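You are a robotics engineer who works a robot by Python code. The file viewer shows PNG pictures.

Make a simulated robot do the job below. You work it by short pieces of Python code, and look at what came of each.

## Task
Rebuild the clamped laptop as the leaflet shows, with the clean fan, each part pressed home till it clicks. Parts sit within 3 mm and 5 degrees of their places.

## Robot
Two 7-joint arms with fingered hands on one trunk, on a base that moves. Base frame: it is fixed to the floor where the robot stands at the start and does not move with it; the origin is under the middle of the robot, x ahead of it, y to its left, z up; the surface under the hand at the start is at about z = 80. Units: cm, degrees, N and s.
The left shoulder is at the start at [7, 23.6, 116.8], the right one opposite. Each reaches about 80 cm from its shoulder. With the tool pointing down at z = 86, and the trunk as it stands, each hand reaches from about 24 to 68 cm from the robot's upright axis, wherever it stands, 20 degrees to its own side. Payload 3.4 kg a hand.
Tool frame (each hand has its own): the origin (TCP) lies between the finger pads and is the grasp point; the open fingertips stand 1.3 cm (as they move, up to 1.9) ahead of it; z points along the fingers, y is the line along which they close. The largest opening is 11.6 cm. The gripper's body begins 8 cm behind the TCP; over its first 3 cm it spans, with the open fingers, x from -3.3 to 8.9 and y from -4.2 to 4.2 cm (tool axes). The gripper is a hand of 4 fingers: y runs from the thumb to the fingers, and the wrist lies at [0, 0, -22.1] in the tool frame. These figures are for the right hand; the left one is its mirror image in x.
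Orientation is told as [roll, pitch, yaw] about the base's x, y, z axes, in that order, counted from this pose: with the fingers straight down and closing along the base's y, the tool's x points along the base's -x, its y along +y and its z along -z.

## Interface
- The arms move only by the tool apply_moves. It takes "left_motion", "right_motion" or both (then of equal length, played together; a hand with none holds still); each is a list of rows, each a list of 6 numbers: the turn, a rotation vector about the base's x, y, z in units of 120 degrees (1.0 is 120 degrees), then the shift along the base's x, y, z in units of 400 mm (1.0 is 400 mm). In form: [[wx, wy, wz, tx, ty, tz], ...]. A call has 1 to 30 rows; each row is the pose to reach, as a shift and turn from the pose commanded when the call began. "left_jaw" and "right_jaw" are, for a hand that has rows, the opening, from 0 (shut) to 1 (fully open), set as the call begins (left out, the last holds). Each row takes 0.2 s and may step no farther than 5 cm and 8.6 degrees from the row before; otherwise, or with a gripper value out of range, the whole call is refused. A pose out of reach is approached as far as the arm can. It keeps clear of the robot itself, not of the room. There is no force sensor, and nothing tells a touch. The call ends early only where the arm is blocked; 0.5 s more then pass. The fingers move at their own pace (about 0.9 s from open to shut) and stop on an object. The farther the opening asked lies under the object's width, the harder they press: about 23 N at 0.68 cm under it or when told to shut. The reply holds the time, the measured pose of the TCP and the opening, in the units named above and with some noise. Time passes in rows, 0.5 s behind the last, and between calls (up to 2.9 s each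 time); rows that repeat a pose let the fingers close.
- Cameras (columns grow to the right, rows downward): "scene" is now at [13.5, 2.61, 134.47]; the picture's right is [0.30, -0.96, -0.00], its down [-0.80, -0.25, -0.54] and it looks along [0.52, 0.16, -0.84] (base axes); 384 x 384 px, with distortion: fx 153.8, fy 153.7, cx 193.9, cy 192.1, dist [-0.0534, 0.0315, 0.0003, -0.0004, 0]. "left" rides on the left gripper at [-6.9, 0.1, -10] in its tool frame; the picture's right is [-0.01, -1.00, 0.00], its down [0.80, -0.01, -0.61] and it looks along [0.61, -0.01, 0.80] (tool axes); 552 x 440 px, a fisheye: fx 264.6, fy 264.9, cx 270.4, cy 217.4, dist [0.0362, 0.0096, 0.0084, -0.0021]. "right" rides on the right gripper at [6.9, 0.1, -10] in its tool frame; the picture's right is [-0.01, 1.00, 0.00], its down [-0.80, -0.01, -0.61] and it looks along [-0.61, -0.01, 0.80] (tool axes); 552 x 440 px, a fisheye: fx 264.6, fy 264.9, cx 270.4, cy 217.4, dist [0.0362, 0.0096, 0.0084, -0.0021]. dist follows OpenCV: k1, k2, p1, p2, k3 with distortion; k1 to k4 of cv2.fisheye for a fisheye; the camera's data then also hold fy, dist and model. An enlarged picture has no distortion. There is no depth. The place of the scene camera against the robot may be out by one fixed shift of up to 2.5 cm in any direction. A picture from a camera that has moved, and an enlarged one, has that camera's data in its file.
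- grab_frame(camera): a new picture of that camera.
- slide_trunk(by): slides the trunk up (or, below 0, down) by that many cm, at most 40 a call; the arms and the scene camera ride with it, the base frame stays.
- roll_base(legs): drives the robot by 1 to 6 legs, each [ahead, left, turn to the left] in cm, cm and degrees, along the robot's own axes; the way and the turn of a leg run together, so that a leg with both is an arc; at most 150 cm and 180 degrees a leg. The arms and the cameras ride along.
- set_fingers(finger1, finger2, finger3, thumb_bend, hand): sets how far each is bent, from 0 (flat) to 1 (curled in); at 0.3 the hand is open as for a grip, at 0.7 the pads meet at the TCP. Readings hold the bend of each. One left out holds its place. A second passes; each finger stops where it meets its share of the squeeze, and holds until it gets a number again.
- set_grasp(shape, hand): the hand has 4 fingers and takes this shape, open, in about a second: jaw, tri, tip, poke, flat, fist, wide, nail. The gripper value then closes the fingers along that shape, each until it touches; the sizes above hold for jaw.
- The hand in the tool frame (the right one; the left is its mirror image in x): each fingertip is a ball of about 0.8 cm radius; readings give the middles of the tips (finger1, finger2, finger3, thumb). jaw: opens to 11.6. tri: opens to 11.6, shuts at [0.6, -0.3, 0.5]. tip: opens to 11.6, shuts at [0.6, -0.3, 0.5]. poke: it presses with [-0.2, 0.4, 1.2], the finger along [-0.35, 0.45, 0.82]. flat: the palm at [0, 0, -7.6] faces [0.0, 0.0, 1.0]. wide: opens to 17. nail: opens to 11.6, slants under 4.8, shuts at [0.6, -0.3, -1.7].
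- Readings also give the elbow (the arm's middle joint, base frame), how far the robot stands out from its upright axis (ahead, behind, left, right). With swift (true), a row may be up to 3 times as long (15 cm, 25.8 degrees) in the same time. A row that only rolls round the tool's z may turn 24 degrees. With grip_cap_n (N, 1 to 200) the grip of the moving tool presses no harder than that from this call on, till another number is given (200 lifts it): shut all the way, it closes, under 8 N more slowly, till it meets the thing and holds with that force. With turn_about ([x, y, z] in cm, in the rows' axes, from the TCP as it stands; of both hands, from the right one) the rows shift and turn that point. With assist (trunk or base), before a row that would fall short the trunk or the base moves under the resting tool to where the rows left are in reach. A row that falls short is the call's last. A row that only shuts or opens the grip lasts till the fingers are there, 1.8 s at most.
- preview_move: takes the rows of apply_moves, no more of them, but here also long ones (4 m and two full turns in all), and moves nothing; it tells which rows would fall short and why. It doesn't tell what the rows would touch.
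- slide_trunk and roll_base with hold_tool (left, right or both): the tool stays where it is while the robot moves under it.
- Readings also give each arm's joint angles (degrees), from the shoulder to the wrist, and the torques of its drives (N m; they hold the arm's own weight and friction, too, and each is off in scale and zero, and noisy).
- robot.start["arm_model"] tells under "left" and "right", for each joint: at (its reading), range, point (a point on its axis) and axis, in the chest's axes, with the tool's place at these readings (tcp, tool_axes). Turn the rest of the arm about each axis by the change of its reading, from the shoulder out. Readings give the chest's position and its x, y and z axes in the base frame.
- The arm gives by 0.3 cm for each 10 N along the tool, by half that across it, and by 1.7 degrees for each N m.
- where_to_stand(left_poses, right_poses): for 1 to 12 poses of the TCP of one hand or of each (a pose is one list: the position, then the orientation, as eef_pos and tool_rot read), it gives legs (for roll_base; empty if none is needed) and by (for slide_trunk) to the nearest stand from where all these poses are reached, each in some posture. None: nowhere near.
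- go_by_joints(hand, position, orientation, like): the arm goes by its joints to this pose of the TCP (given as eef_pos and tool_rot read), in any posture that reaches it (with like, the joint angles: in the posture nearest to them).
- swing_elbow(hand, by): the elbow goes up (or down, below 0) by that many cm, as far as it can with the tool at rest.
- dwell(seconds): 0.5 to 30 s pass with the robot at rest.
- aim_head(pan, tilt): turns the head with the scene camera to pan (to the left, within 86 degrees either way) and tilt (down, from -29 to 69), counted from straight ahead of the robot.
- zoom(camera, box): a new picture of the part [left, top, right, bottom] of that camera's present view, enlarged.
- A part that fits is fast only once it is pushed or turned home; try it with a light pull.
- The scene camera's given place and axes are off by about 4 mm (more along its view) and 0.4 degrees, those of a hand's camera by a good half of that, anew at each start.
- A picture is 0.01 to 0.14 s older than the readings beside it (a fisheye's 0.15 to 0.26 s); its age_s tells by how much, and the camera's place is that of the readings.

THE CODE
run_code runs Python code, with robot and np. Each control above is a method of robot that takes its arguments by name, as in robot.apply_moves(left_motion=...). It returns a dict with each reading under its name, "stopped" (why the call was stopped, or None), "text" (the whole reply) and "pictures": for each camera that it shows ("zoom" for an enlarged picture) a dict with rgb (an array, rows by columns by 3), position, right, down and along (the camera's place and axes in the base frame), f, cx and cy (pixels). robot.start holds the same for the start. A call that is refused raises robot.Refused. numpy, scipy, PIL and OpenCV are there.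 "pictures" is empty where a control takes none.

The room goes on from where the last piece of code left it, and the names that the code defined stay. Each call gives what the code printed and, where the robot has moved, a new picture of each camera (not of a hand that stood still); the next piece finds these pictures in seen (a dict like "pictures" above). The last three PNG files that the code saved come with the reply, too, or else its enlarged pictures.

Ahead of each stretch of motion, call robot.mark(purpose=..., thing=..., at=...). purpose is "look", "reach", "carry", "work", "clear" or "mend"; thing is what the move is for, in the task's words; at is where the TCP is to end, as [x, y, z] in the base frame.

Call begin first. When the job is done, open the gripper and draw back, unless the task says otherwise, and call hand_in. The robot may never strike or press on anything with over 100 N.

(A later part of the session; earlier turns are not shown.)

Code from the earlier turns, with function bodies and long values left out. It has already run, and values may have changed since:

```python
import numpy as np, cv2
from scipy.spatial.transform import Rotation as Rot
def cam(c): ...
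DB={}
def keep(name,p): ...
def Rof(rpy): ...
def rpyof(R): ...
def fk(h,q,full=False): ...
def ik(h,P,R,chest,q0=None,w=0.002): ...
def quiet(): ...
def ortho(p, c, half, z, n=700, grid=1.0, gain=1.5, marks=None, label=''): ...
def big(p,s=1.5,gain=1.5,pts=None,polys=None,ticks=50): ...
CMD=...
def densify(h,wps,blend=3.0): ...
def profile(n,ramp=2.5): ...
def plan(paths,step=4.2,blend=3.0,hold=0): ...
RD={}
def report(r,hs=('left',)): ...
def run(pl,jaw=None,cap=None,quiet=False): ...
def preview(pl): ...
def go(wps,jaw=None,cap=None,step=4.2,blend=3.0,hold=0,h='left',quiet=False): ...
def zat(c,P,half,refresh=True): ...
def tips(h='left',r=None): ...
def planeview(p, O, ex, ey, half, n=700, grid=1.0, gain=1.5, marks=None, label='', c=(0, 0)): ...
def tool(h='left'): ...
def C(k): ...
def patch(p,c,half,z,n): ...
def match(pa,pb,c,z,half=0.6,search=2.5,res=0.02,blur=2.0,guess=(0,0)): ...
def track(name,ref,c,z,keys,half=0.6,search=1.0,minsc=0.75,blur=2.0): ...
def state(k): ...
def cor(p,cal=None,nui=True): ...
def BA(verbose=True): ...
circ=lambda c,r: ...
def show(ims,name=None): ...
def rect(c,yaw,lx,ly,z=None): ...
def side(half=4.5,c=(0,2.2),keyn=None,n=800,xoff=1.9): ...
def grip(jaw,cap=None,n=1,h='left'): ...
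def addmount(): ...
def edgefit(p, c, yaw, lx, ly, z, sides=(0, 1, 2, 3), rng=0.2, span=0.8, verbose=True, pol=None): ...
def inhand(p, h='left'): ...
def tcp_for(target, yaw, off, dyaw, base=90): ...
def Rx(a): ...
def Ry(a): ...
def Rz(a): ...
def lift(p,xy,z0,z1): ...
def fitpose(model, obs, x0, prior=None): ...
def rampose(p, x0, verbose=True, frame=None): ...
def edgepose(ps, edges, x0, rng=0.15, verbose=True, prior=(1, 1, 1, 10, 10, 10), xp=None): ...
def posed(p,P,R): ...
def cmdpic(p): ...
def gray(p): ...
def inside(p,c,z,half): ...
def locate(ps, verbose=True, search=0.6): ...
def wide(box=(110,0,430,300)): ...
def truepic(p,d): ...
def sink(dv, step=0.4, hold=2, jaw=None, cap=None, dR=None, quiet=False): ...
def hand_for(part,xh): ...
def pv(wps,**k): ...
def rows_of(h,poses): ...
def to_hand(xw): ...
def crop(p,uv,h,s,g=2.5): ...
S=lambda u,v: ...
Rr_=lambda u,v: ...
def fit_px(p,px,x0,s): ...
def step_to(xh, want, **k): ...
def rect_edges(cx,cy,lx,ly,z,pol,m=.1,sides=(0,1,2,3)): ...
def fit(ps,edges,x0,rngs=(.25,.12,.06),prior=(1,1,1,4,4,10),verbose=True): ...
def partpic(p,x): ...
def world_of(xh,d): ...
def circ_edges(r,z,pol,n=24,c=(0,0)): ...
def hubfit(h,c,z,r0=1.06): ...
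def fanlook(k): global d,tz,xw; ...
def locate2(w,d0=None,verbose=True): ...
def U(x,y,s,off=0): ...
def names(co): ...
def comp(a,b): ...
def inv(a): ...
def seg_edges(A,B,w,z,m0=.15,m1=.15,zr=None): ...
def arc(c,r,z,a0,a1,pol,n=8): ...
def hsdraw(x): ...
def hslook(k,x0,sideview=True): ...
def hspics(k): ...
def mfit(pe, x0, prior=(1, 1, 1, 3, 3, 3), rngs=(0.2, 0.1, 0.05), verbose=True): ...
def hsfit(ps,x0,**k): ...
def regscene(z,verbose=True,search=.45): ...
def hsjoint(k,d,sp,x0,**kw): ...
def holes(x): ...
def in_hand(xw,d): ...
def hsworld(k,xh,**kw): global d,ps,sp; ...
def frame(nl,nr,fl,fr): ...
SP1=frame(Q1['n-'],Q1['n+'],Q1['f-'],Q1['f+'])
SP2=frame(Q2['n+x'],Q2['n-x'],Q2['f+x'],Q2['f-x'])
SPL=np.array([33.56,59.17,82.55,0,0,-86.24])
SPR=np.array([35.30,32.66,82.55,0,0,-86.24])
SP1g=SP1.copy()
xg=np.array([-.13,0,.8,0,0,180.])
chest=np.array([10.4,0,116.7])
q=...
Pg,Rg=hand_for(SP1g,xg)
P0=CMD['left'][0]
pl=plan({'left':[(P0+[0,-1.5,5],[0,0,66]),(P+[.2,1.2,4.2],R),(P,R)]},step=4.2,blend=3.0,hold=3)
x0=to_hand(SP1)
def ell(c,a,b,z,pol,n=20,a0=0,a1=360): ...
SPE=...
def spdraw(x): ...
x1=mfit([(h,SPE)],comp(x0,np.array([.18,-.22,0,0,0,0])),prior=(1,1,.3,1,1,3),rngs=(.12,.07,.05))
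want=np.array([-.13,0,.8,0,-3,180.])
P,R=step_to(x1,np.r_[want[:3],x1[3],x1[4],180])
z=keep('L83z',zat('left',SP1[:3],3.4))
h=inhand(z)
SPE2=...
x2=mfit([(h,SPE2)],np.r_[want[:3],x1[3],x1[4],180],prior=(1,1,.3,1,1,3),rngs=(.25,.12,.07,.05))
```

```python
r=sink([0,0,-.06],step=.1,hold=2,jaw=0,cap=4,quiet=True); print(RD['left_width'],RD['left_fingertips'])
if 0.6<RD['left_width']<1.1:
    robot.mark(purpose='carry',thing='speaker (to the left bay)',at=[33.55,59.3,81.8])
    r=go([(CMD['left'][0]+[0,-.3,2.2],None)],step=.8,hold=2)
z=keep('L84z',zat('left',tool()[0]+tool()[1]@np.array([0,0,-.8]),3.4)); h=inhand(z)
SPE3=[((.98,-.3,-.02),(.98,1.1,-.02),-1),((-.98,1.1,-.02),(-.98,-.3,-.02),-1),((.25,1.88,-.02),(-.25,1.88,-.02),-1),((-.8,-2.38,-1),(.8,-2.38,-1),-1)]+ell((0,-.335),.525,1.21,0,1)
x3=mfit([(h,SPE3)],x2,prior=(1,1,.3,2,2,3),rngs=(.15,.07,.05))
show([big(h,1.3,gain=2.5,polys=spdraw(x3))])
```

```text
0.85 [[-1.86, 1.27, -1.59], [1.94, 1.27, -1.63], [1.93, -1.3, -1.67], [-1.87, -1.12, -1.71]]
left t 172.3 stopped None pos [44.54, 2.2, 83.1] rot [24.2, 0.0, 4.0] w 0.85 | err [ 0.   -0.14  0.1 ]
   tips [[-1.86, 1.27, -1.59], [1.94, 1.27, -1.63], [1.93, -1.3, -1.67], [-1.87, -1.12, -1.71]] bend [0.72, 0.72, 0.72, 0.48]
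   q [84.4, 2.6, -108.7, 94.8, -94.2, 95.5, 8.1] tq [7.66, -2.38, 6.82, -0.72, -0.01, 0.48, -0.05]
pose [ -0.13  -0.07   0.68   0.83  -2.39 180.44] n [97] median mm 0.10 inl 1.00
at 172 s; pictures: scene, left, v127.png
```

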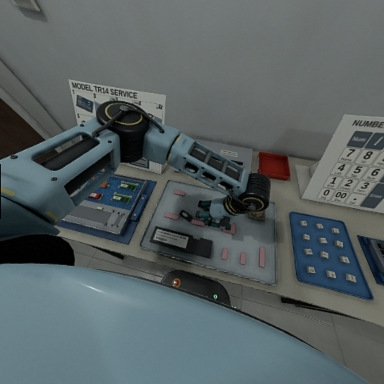

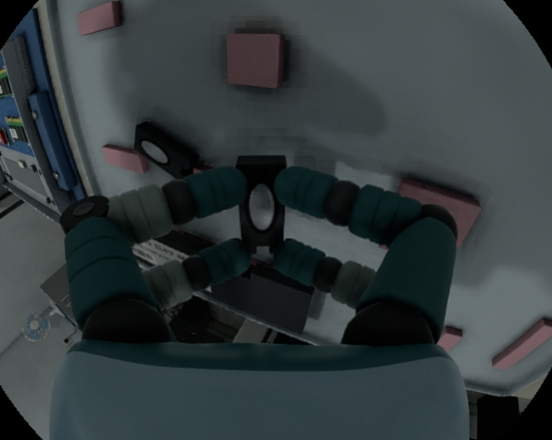

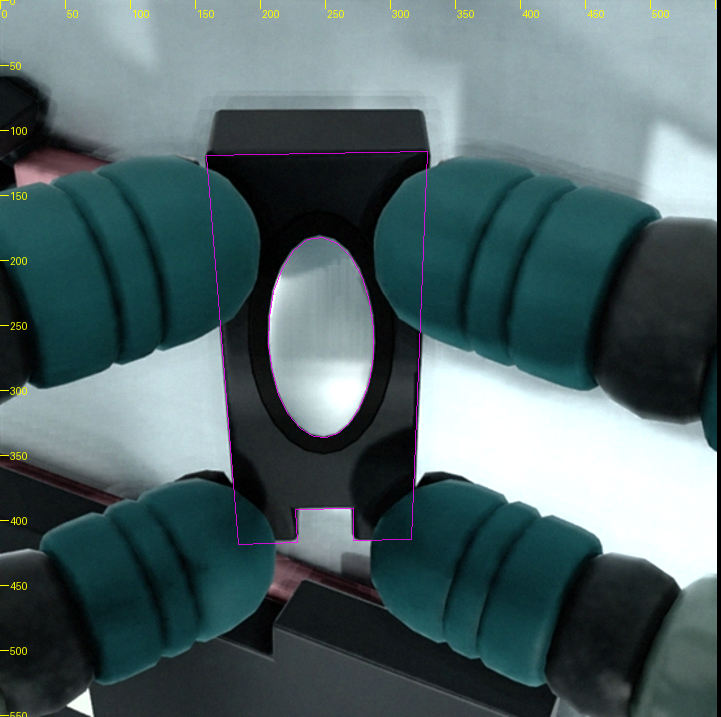

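```python
xh=np.array([-.13,-.04,.72,0,0,180.3])
P,R=hand_for(SPL+[0,0,1.2,0,0,0],xh); P=P+[.1,.08,0]; print(P,rpyof(R))
P0=CMD['left'][0]
pl=plan({'left':[(P0+[0,4,3],[17,0,18]),(np.array([40.5,30,87.]),[0,0,95]),(P+[.6,-4,2.5],[0,0,175]),(P,R)]},step=4.0,blend=3.0,hold=3)
preview(pl)
robot.mark(purpose='carry',thing='speaker (to the left bay)',at=[float(v) for v in P])
r=run(pl)
z=keep('L85z',zat('left',tool()[0]+[0,0,-.6],4.2)); h=inhand(z)
x4=mfit([(h,SPE3)],x3,prior=(1,1,.3,2,2,3),rngs=(.15,.07,.05))
w=keep('L85',wide((200,80,552,400))); d=locate2(w)
show([big(h,1.3,gain=2,polys=spdraw(x4)),big(w,1.3)])
```

```text
[33.61 59.38 83.03] [   0.      0.   -176.54]
32 rows: every row is in reach
left fingertips at the last pose, as now bent (base frame): [[31.7, 57.8, 84.8], [35.5, 58.1, 84.8], [35.3, 60.7, 84.8], [31.6, 60.3, 84.8]]
left t 179.8 stopped None pos [33.42, 59.3, 83.13] rot [-0.2, 0.0, -176.3] w 0.87 | err [-0.19 -0.08  0.1 ]
   tips [[-1.86, 1.27, -1.59], [1.94, 1.27, -1.63], [1.93, -1.3, -1.67], [-1.87, -1.12, -1.71]] bend [0.72, 0.72, 0.72, 0.48]
   q [94.0, 118.9, -112.3, 102.5, -96.5, 72.1, 78.7] tq [-0.23, -2.09, 6.91, -0.29, -0.1, 0.12, 0.0]
pose [ -0.11   0.07   0.81  -0.35  -0.51 180.18] n [97] median mm 0.06 inl 0.92
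locate: too few 0
at 180 s; pictures: scene, left, v128.png
```

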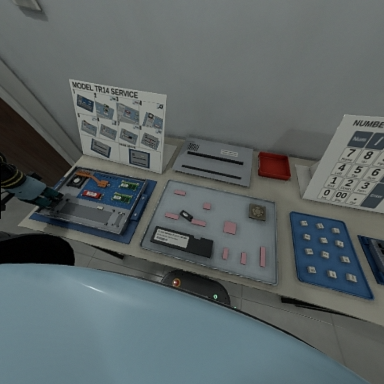

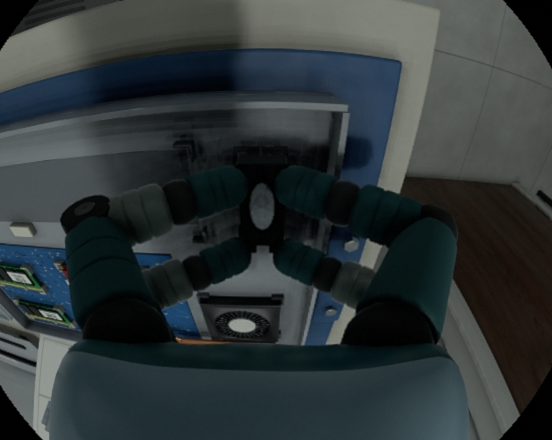

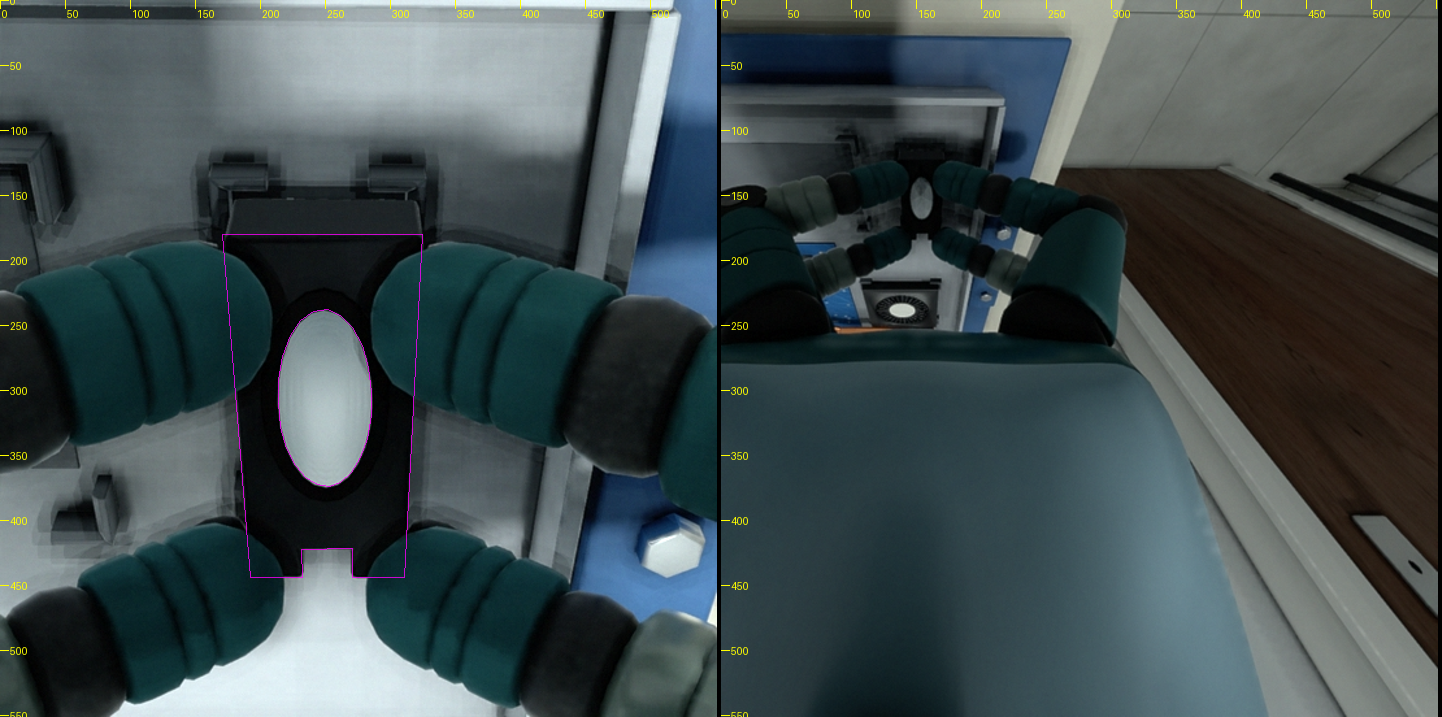

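```python
w=keep('L85',wide((10,190,210,390))); d=locate2(w)
if d is None: d=np.r_[tool()[0]-CMD['left'][0]+[-.05,0,-.1],0]
tz=truepic(DB['L85z'],d); xw=world_of(x4,d); print('speaker',xw)
GS=lambda c:[rect(c[:2],3.76,5.2,2.45,81.97),rect(c[:2],3.76,4.77,1.96,81.97)]
zz=keep('L85g',zat('left',(31.2,59.0,81.9),2.0)); tg=truepic(zz,d)
show([ortho(tg,(31.5,59.0),2,81.97,n=700,grid=.25,gain=3,marks=GS(SPL)),ortho(tz,(33.5,58),4,81.97,n=700,grid=.5,gain=3,marks=GS(SPL))])
```

```text
TCP true-cmd [-0.03  0.24 -0.13] yaw 0.13 n 33 inl 29
  total [-0.32  0.11 -0.13  0.13]
speaker [ 33.23  59.37  83.7   -0.35  -0.51 -86.23]
at 180 s; pictures: v129.png
```

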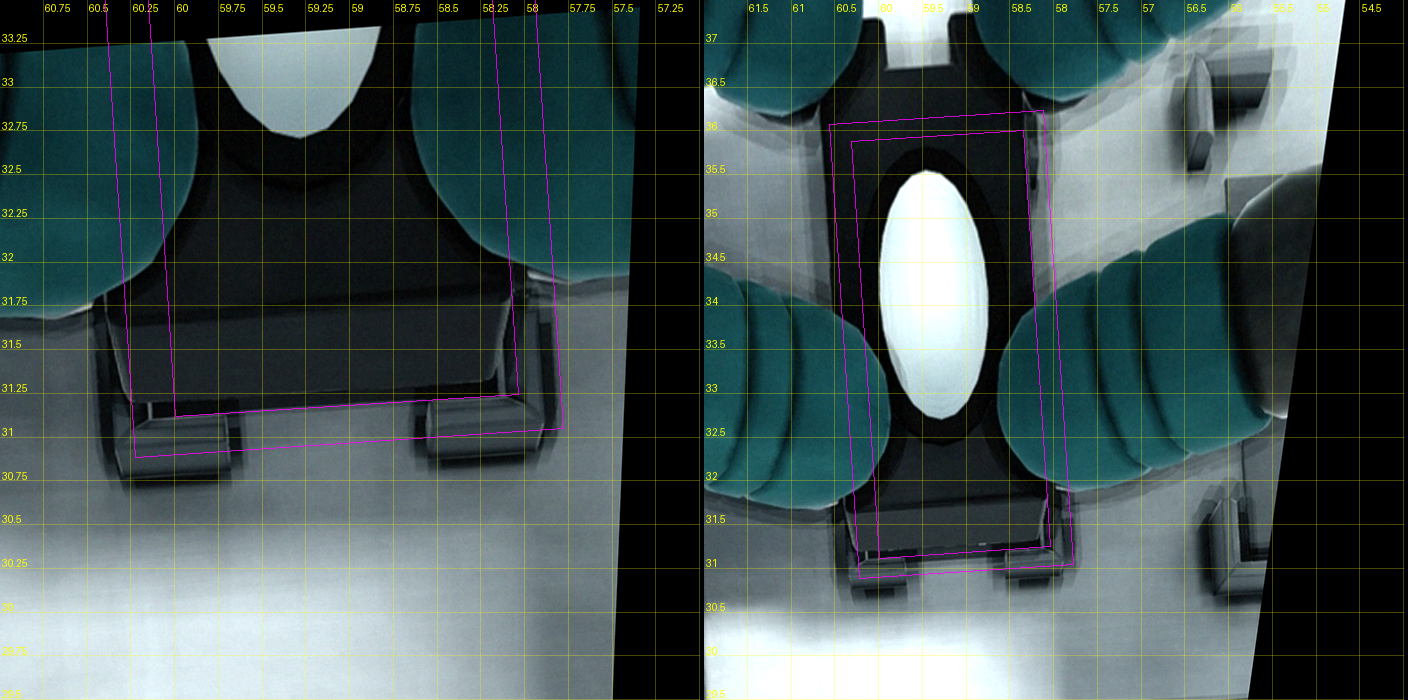

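```python
r=go([(CMD['left'][0]+[.33,-.1,-.55],None)],step=.4,hold=3)
def spklook(k,xh,bay,box):
    global d
    z=keep(k+'z',zat('left',tool()[0]+[0,0,.3],3.6)); h=inhand(z)
    x=mfit([(h,SPE3)],xh,prior=(1,1,.3,2,2,3),rngs=(.12,.07,.05))
    w=keep(k,wide(box)); d=locate2(w); xw=world_of(x,d); print('speaker',xw)
    zz=keep(k+'g',zat('left',bay[:3]+[-2.3,-.15,-.6],2.0)); tg=truepic(zz,d)
    show([ortho(tg,bay[:2]+[-2.06,-.17],2,81.97,n=700,grid=.25,gain=3,marks=GS(bay)),big(h,1.3,gain=2.5,polys=spdraw(x))])
    return x,xw
x5,xw=spklook('L86',x4,SPL,(10,190,210,390))
```

```text
left t 180.9 stopped None pos [33.83, 59.08, 82.61] rot [-0.2, 0.0, -176.3] w 0.87 | err [-0.11 -0.2   0.13]
   tips [[-1.86, 1.27, -1.59], [1.94, 1.27, -1.63], [1.93, -1.3, -1.67], [-1.87, -1.12, -1.71]] bend [0.72, 0.72, 0.72, 0.48]
   q [94.0, 117.8, -113.3, 101.9, -96.4, 70.9, 79.2] tq [0.21, -1.43, 7.37, -0.49, -0.06, 0.04, 0.02]
pose [ -0.12   0.15   0.9   -1.23   6.14 179.3 ] n [97] median mm 0.07 inl 0.95
TCP true-cmd [-0.15  0.25 -0.12] yaw 0.36 n 31 inl 28
  total [-0.37  0.   -0.09  0.36]
speaker [ 33.44  59.15  83.29  -1.23   6.14 -86.88]
at 181 s; pictures: scene, left, v130.png
```

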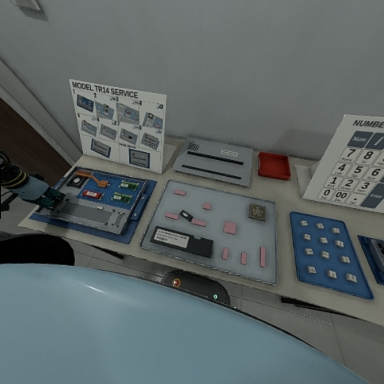

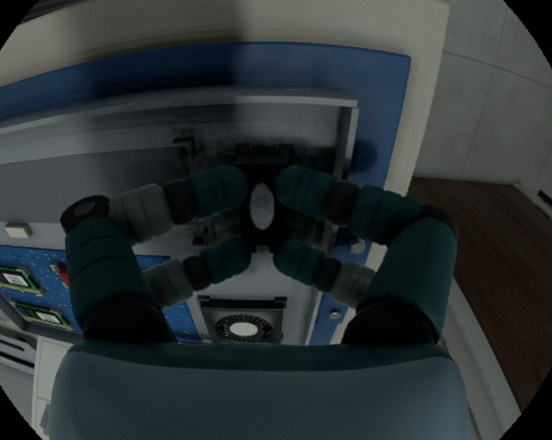

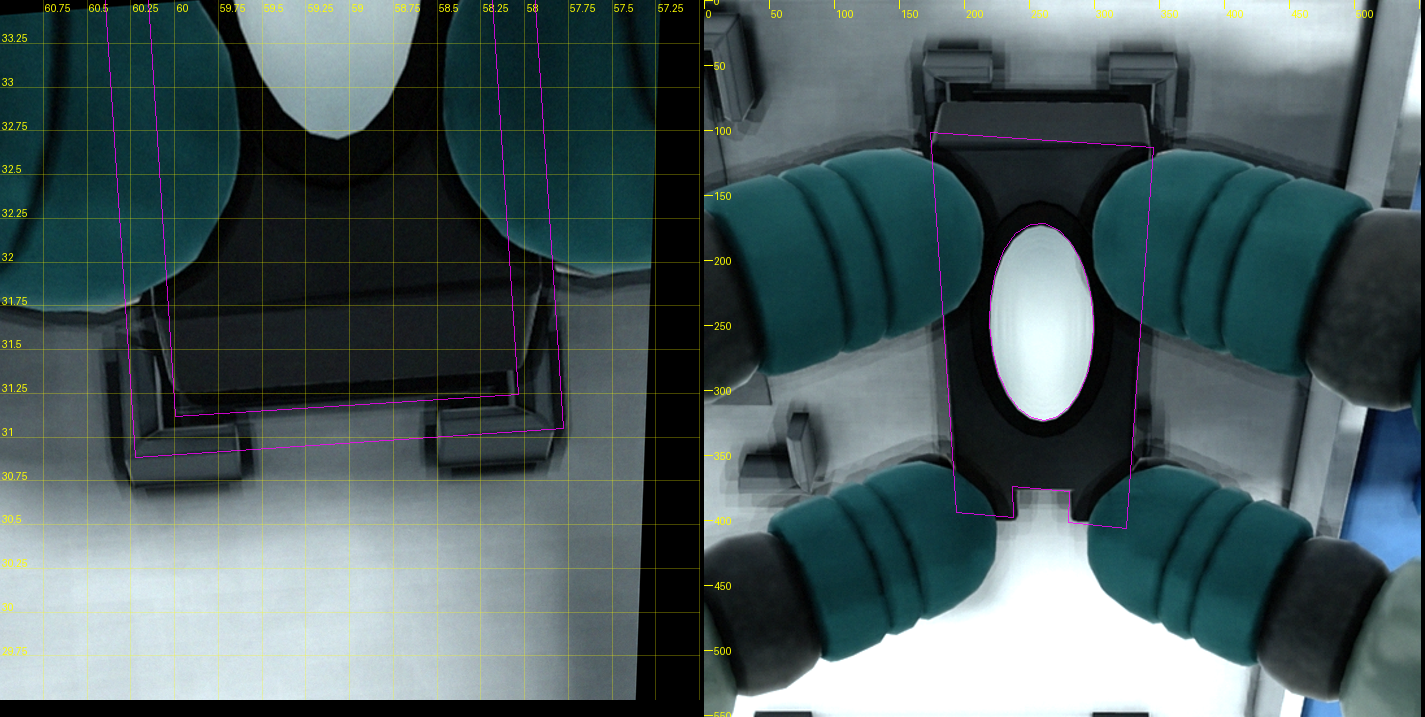

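```python
SPE3=[((.98,-.3,-.02),(.98,1.1,-.02),-1),((-.98,1.1,-.02),(-.98,-.3,-.02),-1),((.25,1.88,-.02),(-.25,1.88,-.02),-1)]+ell((0,-.335),.525,1.21,0,1)
def spklook(k,xh,bay,box):
    global d
    z=keep(k+'z',zat('left',tool()[0]+[0,0,.3],3.6)); h=inhand(z)
    x=mfit([(h,SPE3)],xh,prior=(1,1,.15,.3,.3,1),rngs=(.12,.07,.05))
    w=keep(k,wide(box)); d=locate2(w); xw=world_of(x,d); print('speaker',xw)
    zz=keep(k+'g',zat('left',bay[:3]+[-2.3,-.15,-.6],2.0)); tg=truepic(zz,d)
    show([ortho(tg,bay[:2]+[-2.06,-.17],2,81.97,n=700,grid=.25,gain=3,marks=GS(bay)),big(h,1.3,gain=2.5,polys=spdraw(x))])
    return x,xw
r=go([(CMD['left'][0]+[-.03,.06,-.6],None)],step=.3,hold=2)
x5,xw=spklook('L87',np.array([-.12,.05,.8,0,0,180.2]),SPL,(10,190,210,390))
```

```text
left t 182.2 stopped None pos [33.85, 59.07, 82.06] rot [-0.2, 0.0, -176.3] w 0.87 | err [-0.06 -0.27  0.18]
   tips [[-1.86, 1.27, -1.59], [1.94, 1.27, -1.63], [1.93, -1.3, -1.67], [-1.95, -1.29, -1.73]] bend [0.72, 0.72, 0.72, 0.48]
   q [93.8, 117.3, -114.3, 101.2, -96.3, 69.8, 79.2] tq [0.08, -3.07, 5.74, -0.07, 0.1, 0.15, 0.04]
pose [ -0.11  -0.01   0.71   0.01   0.   180.07] n [81] median mm 0.02 inl 1.00
TCP true-cmd [-0.16  0.3  -0.09] yaw 0.29 n 37 inl 34
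  total [-0.33 -0.02 -0.01  0.29]
speaker [ 33.6   59.21  82.58   0.01   0.   -86.18]
at 182 s; pictures: scene, left, v131.png
```

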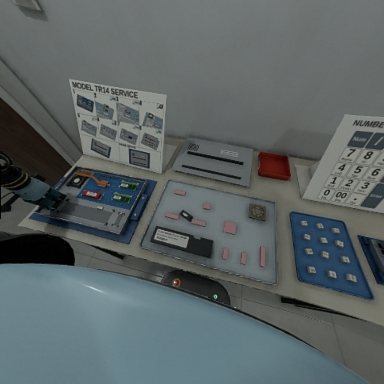

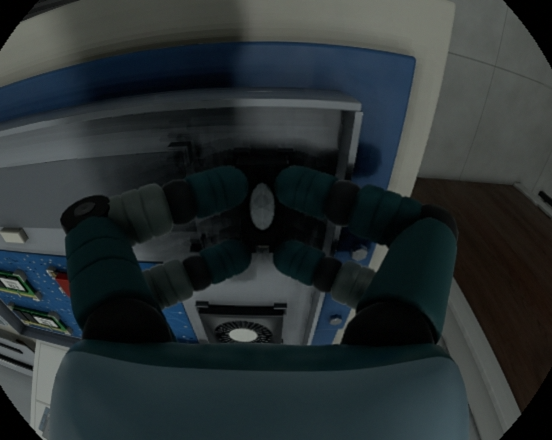

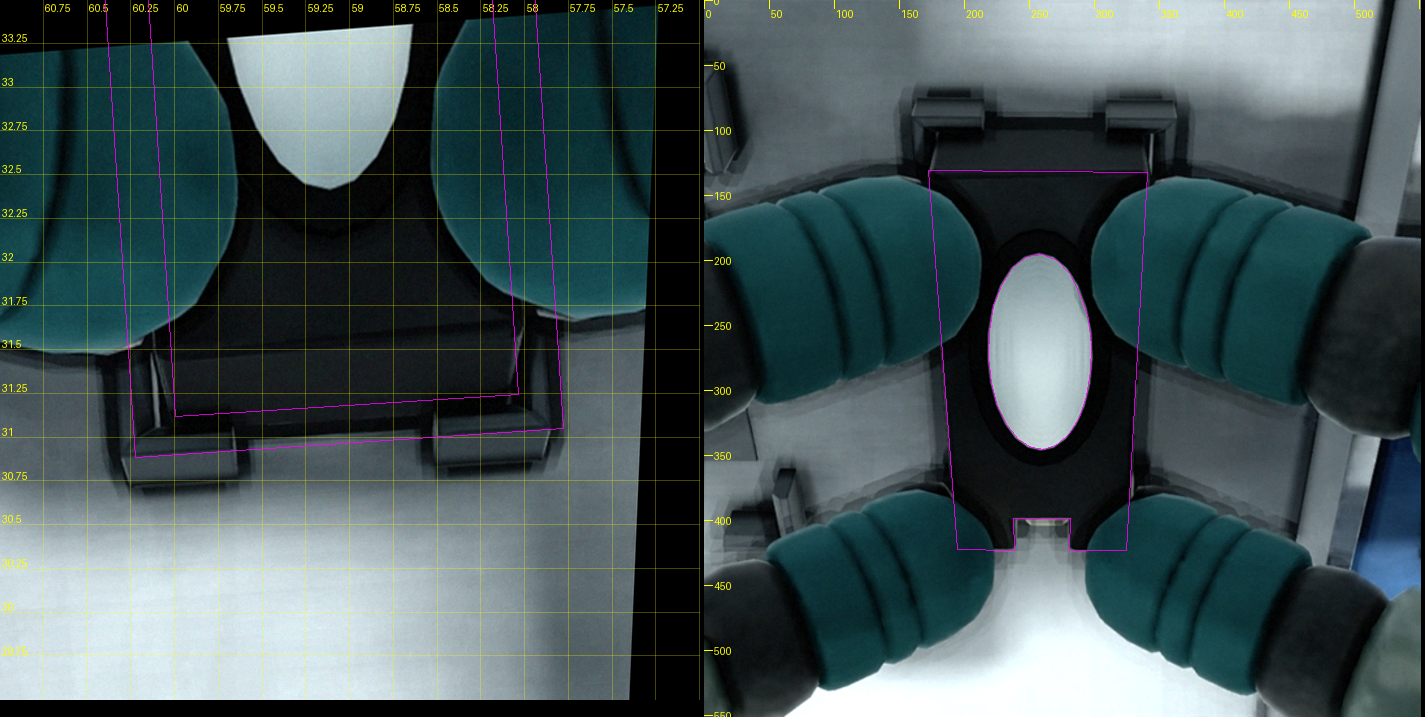

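```python
P=CMD['left'][0]+[0,0,-.85]
robot.mark(purpose='work',thing='left speaker (press home)',at=[float(v) for v in P])
r=go([(P,None)],step=.3,hold=2)
x6,xw=spklook('L88',x5+[0,0,.1,0,0,0],SPL,(10,190,210,390))
```

```text
left t 183.5 stopped None pos [33.79, 59.08, 81.74] rot [-0.5, 0.1, -176.3] w 1.08 | err [-0.12 -0.26  0.71]
   tips [[-1.82, 1.31, -1.84], [1.82, 1.3, -1.89], [1.87, -1.28, -1.8], [-1.91, -1.3, -1.74]] bend [0.72, 0.72, 0.72, 0.48]
   q [93.6, 116.7, -114.8, 100.6, -96.2, 69.0, 79.1] tq [-1.85, -3.44, -1.08, 0.74, 0.74, -0.06, 0.0]
pose [ -0.06  -0.02   0.8    0.01  -0.   180.02] n [81] median mm 0.02 inl 1.00
TCP true-cmd [0.08 0.43 0.02] yaw -0.35 n 43 inl 25
  total [-0.14  0.12  0.63 -0.35]
speaker [ 33.79  59.4   82.46   0.01  -0.   -86.87]
at 184 s; pictures: scene, v132.png
```

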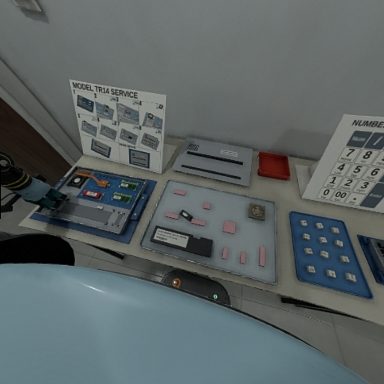

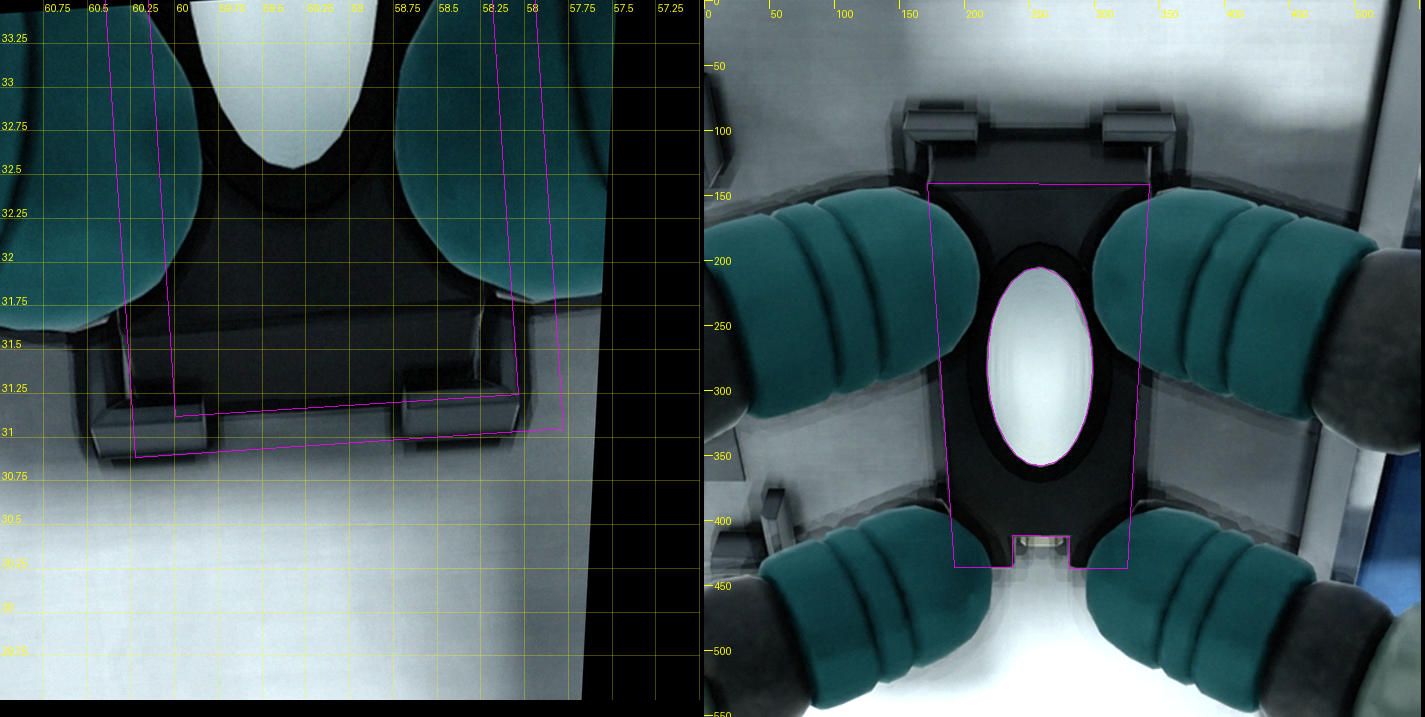

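```python
P=CMD['left'][0]+[0,0,1.65]
robot.mark(purpose='work',thing='left speaker (light pull to check the click)',at=[float(v) for v in P])
r=go([(P,None)],step=.5,hold=2)
z=keep('L89z',zat('left',tool()[0]+[0,0,-.3],3.6)); w=keep('L89',wide((10,190,210,390))); d=locate2(w)
zz=keep('L89g',zat('left',SPL[:3]+[-2.3,-.15,-.6],2.0)); tg=truepic(zz,d)
show([ortho(tg,SPL[:2]+[-2.06,-.17],2,81.97,n=700,grid=.25,gain=3,marks=GS(SPL)),big(z,1.3,gain=2.5)])
```

```text
left t 185.7 stopped None pos [33.85, 59.17, 82.75] rot [-0.2, 0.0, -176.3] w 0.0 | err [-0.06 -0.17  0.07]
   tips [[-1.97, 0.62, -1.77], [1.93, 0.62, -1.69], [1.86, -0.67, -1.69], [-1.95, -0.57, -1.64]] bend [0.76, 0.76, 0.76, 0.56]
   q [93.0, 117.6, -112.4, 101.7, -95.8, 70.9, 79.1] tq [0.44, -2.12, 6.55, -0.5, -0.07, 0.09, 0.04]
TCP true-cmd [-0.09  0.23 -0.05] yaw 0.31 n 40 inl 37
  total [-0.25  0.01 -0.08  0.31]
at 186 s; pictures: scene, left, v133.png
```

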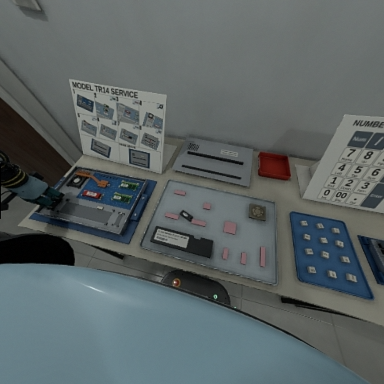

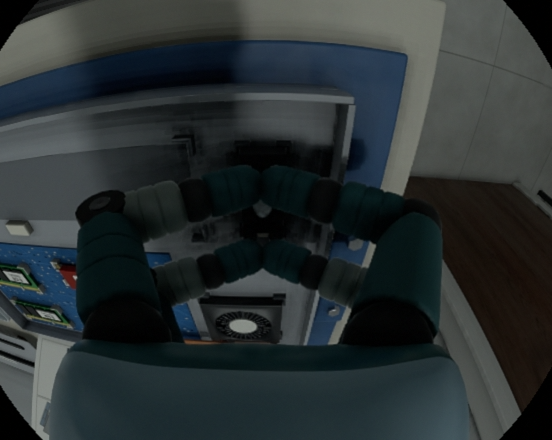

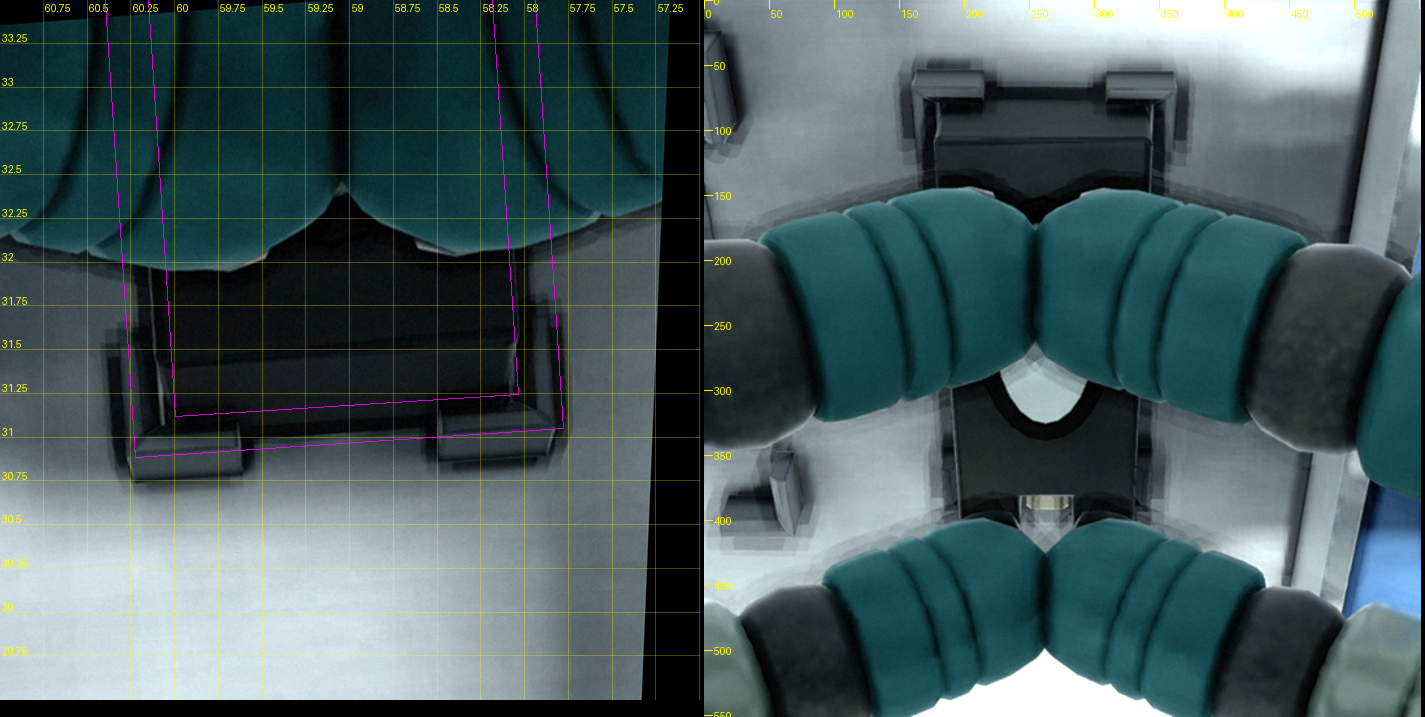

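```python
SP2g=SP2.copy(); SP2g[3:5]=0
P,R=hand_for(SP2g,xg-[0,0,3,0,0,0]); P=P+[.12,.12,0]; print(P,rpyof(R))
P0=CMD['left'][0]
pl=plan({'left':[(P0+[.5,-2,4],[0,0,176]),(np.array([40.5,34,87.5]),[0,0,125]),(P+[-.6,3,3.2],[0,0,75]),(P,R)]},step=4.2,blend=3.0,hold=3)
preview(pl)
q=np.array([77.5,101,-111,142,-116,68,139])
for zz in(81.5,83,85,87): print(zz,ik('left',np.array([35.3,32.8,zz]),Rof([0,0,183.76]),chest,q))
robot.mark(purpose='reach',thing='speaker (flat one)',at=[float(v) for v in P])
r=run(pl,{'left':3.0},cap=20)
z=keep('L90z',zat('left',SP2[:3],3.6)); h=inhand(z)
x1=mfit([(h,SPE)],to_hand(SP2g)+[.05,.1,-.05,0,0,0],prior=(1,1,.3,.3,.3,3),rngs=(.3,.15,.07,.05))
show([big(h,1.3,gain=2.5,polys=spdraw(x1))])
```

```text
[44.57 10.49 83.28] [ 0.    0.   70.77]
21 rows: every row is in reach
left fingertips at the last pose, as now bent (base frame): [[44.4, 12.4, 85.0], [43.3, 8.7, 85.0], [44.4, 8.4, 85.0], [45.6, 12.0, 85.0]]
81.5 (array([  77.02,  100.99, -111.59,  142.09, -116.71,   67.76,  139.72]), np.float64(3.28517277811312e-05))
83 (array([  78.31,  102.85, -109.58,  143.79, -114.21,   70.21,  138.52]), np.float64(6.523040986211495e-05))
85 (array([  79.76,  103.88, -105.95,  144.  , -108.72,   73.6 ,  136.17]), np.float64(0.5777183452925978))
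87 (array([  81.85,  104.64, -102.77,  144.  , -103.43,   77.32,  134.26]), np.float64(1.1010907930466427))
left t 190.8 stopped None pos [44.54, 10.35, 83.35] rot [0.0, -0.1, 70.9] w 3.0 | err [-0.03 -0.14  0.07]
   tips [[-1.87, 2.27, -1.69], [1.91, 2.22, -1.73], [1.92, -2.32, -1.67], [-1.92, -2.26, -1.67]] bend [0.63, 0.63, 0.63, 0.48]
   q [85.9, 40.3, -108.2, 123.8, -104.8, 74.6, 67.0] tq [7.05, -0.86, 6.24, 0.64, -0.09, 0.1, 0.03]
pose [ -0.34  -0.02  -2.05  -0.02  -0.01 179.39] n [149] median mm 0.05 inl 0.99
at 191 s; pictures: scene, left, v134.png
```

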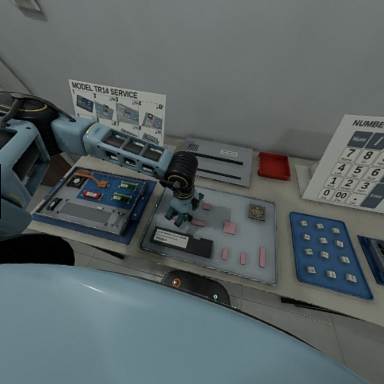

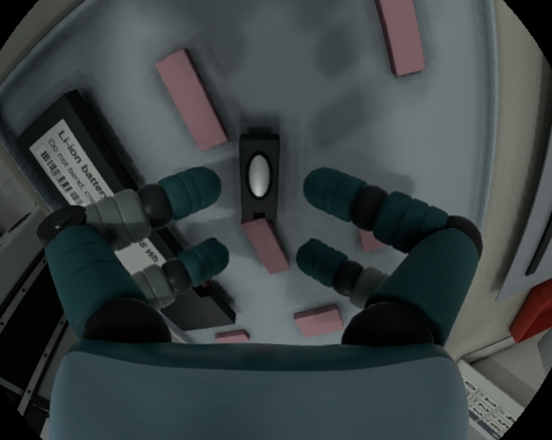

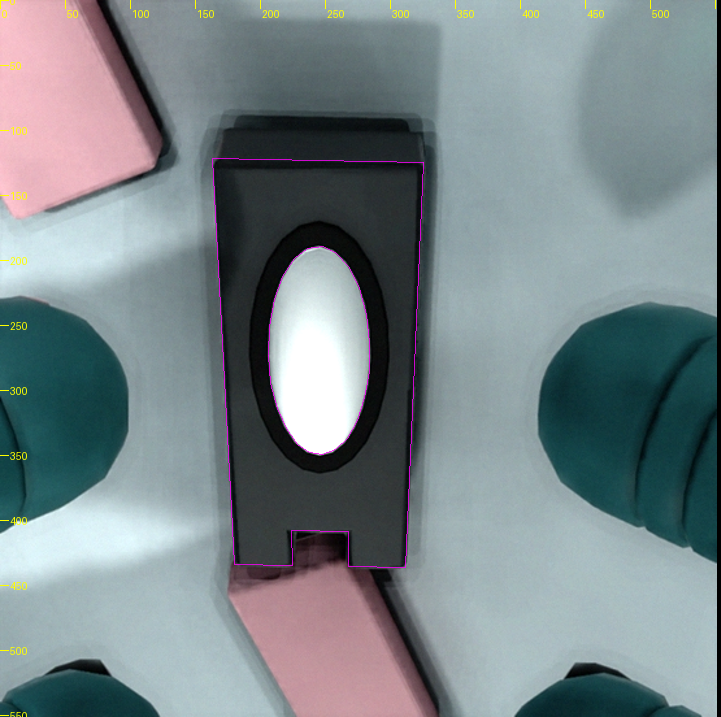

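```python
keep('L90_bat',zat('left',(35,10,81.5),11)); keep('L90_bat2',zat('left',(35,16,81.5),5,refresh=False))
P,R=step_to(np.r_[x1[:3],0,0,x1[5]],np.array([-.13,0,.82,0,0,180.])); print(P,rpyof(R))
robot.mark(purpose='reach',thing='speaker (flat one)',at=[float(v) for v in P])
r=go([(P,R)],step=1.1,hold=3,jaw=1.65,cap=20)
z=keep('L91z',zat('left',SP2[:3],3.4)); h=inhand(z)
x2=mfit([(h,SPE2)],np.array([-.13,0,.8,0,0,180.]),prior=(1,1,.3,.3,.3,3),rngs=(.25,.12,.07,.05))
show([big(h,1.3,gain=2.5,polys=spdraw(x2)),side(half=4,c=(0,1.0),keyn='R91',n=700)])
```

```text
[44.37 10.53 80.4 ] [ 0.    0.   70.17]
left t 192.2 stopped None pos [44.25, 10.32, 80.46] rot [0.1, -0.1, 70.3] w 1.62 | err [-0.12 -0.21  0.06]
   tips [[-1.89, 1.58, -1.8], [1.91, 1.59, -1.76], [1.91, -1.65, -1.81], [-1.91, -1.65, -1.68]] bend [0.7, 0.7, 0.7, 0.48]
   q [82.6, 39.2, -110.5, 121.7, -109.0, 72.2, 67.0] tq [6.91, -0.82, 6.12, 0.53, -0.21, 0.11, 0.06]
pose [  0.03   0.01   0.75  -0.01   0.   179.85] n [91] median mm 0.05 inl 1.00
at 192 s; pictures: scene, left, v135.png
```

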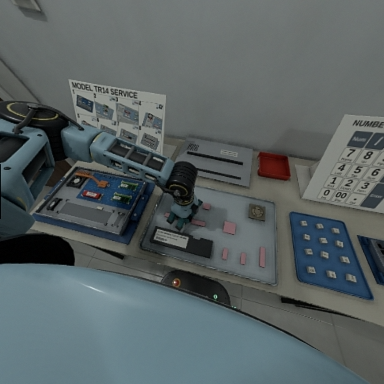

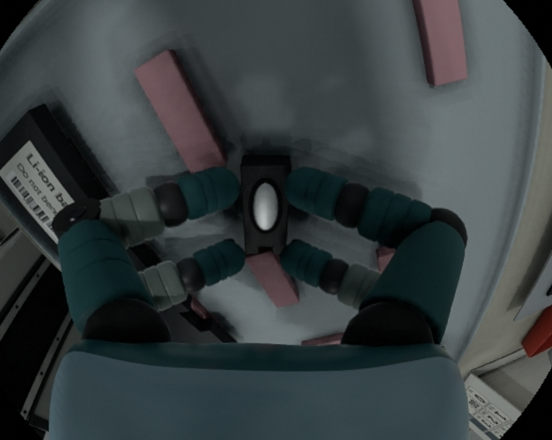

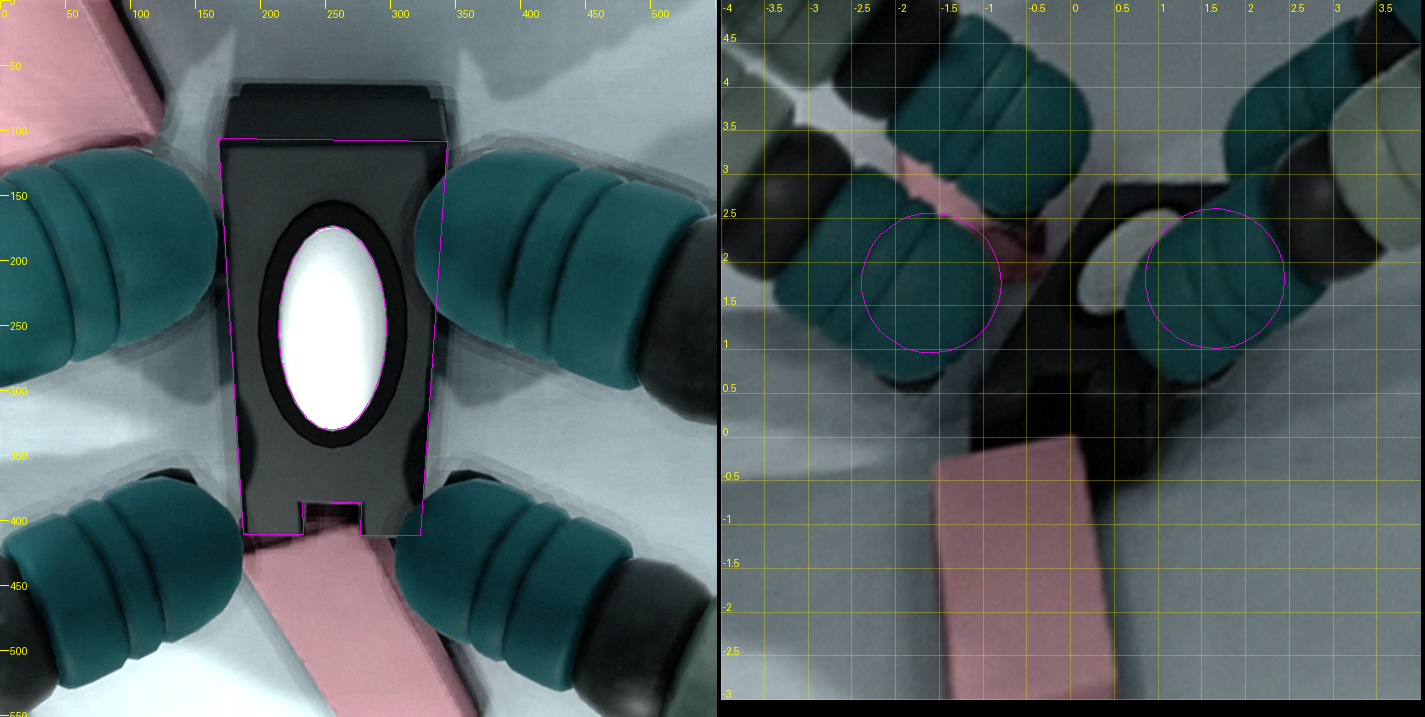

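```python
r=sink([.14,0,-.1],step=.15,hold=2,jaw=0,cap=4,quiet=True); print(RD['left_width'],RD['left_fingertips'])
z=keep('L92z',zat('left',SP2[:3],3.4)); h=inhand(z)
x3=mfit([(h,SPE3)],x2+[-.14,0,.05,0,0,0],prior=(1,1,.15,.3,.3,1),rngs=(.15,.07,.05))
xh=np.r_[x3[:3],0,0,x3[5]]
P,R=hand_for(SPR+[0,0,1.1,0,0,0],xh); P=P+[.2,.08,0]; print(P,rpyof(R))
P0=CMD['left'][0]
pl=plan({'left':[(P0+[0,.2,2.2],None),(P0+[-.5,3,4.6],[0,0,92]),(np.array([39.5,29,85.]),[0,0,165]),(P+[1.2,0,.9],[0,0,180]),(P,R)]},step=3.6,blend=2.0,hold=3)
preview(pl); print(np.array([p[0] for p in pl['left']]))
show([big(h,1.3,gain=2.5,polys=spdraw(x3))])
```

```text
0.94 [[-1.96, 1.25, -1.63], [1.87, 1.33, -1.82], [1.99, -1.32, -1.82], [-1.82, -1.29, -1.66]]
pose [ -0.11  -0.03   0.72  -0.04   0.   180.23] n [76] median mm 0.02 inl 1.00
[35.46 32.85 82.93] [   0.      0.   -176.47]
24 rows: every row is in reach
left fingertips at the last pose, as now bent (base frame): [[33.6, 31.3, 84.7], [37.3, 31.5, 84.8], [37.2, 34.1, 84.8], [33.4, 33.9, 84.7]]
[[44.5  10.59 81.44]
 [44.44 11.02 82.79]
 [44.3  11.8  83.46]
 [44.16 12.59 84.14]
 [44.   13.42 84.76]
 [43.67 14.61 84.91]
 [43.29 15.92 84.92]
 [42.91 17.22 84.93]
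 [42.54 18.53 84.94]
 [42.16 19.83 84.94]
 [41.78 21.14 84.95]
 [41.4  22.44 84.96]
 [41.02 23.75 84.97]
 [40.64 25.05 84.98]
 [40.27 26.36 84.98]
 [39.89 27.66 84.99]
 [39.41 29.01 84.94]
 [38.37 30.54 84.53]
 [37.2  32.12 84.05]
 [36.13 32.85 83.43]
 [35.46 32.85 82.93]
 [35.46 32.85 82.93]
 [35.46 32.85 82.93]
 [35.46 32.85 82.93]]
at 193 s; pictures: scene, left, v136.png
```

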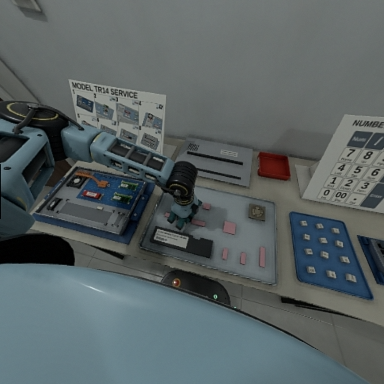

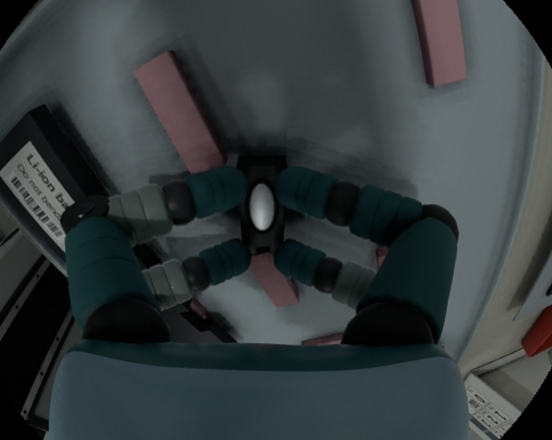

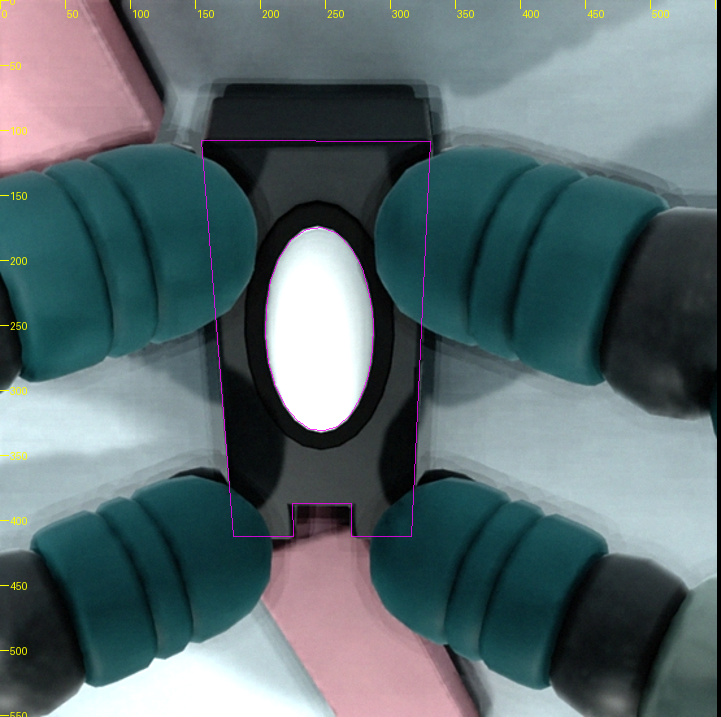

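```python
robot.mark(purpose='carry',thing='speaker (to the right bay)',at=[float(v) for v in P])
Pc,Rc=CMD['left']
rows=[(Pc+[0,0,z_],Rc) for z_ in(-.2,-.22,.3,1.1,1.9,1.9,1.9)]
r=run({'left':rows})
z=keep('L93z',zat('left',tool()[0]+[0,0,.8],3.4)); h=inhand(z)
x3=mfit([(h,SPE3)],x3,prior=(1,1,.15,.3,.3,1),rngs=(.15,.07,.05))
show([big(h,1.3,gain=2.5,polys=spdraw(x3))])
```

```text
left t 194.9 stopped None pos [44.51, 10.26, 82.34] rot [0.1, -0.1, 70.4] w 0.97 | err [ 0.01 -0.23  0.14]
   tips [[-1.96, 1.25, -1.63], [1.87, 1.33, -1.82], [1.99, -1.32, -1.82], [-1.82, -1.29, -1.66]] bend [0.72, 0.72, 0.72, 0.48]
   q [84.3, 39.8, -108.7, 123.1, -106.5, 74.1, 66.8] tq [7.06, -1.6, 6.56, 0.19, -0.09, 0.11, 0.04]
pose [ -0.1   -0.     0.78  -0.03   0.01 180.34] n [81] median mm 0.06 inl 1.00
at 195 s; pictures: scene, left, v137.png
```

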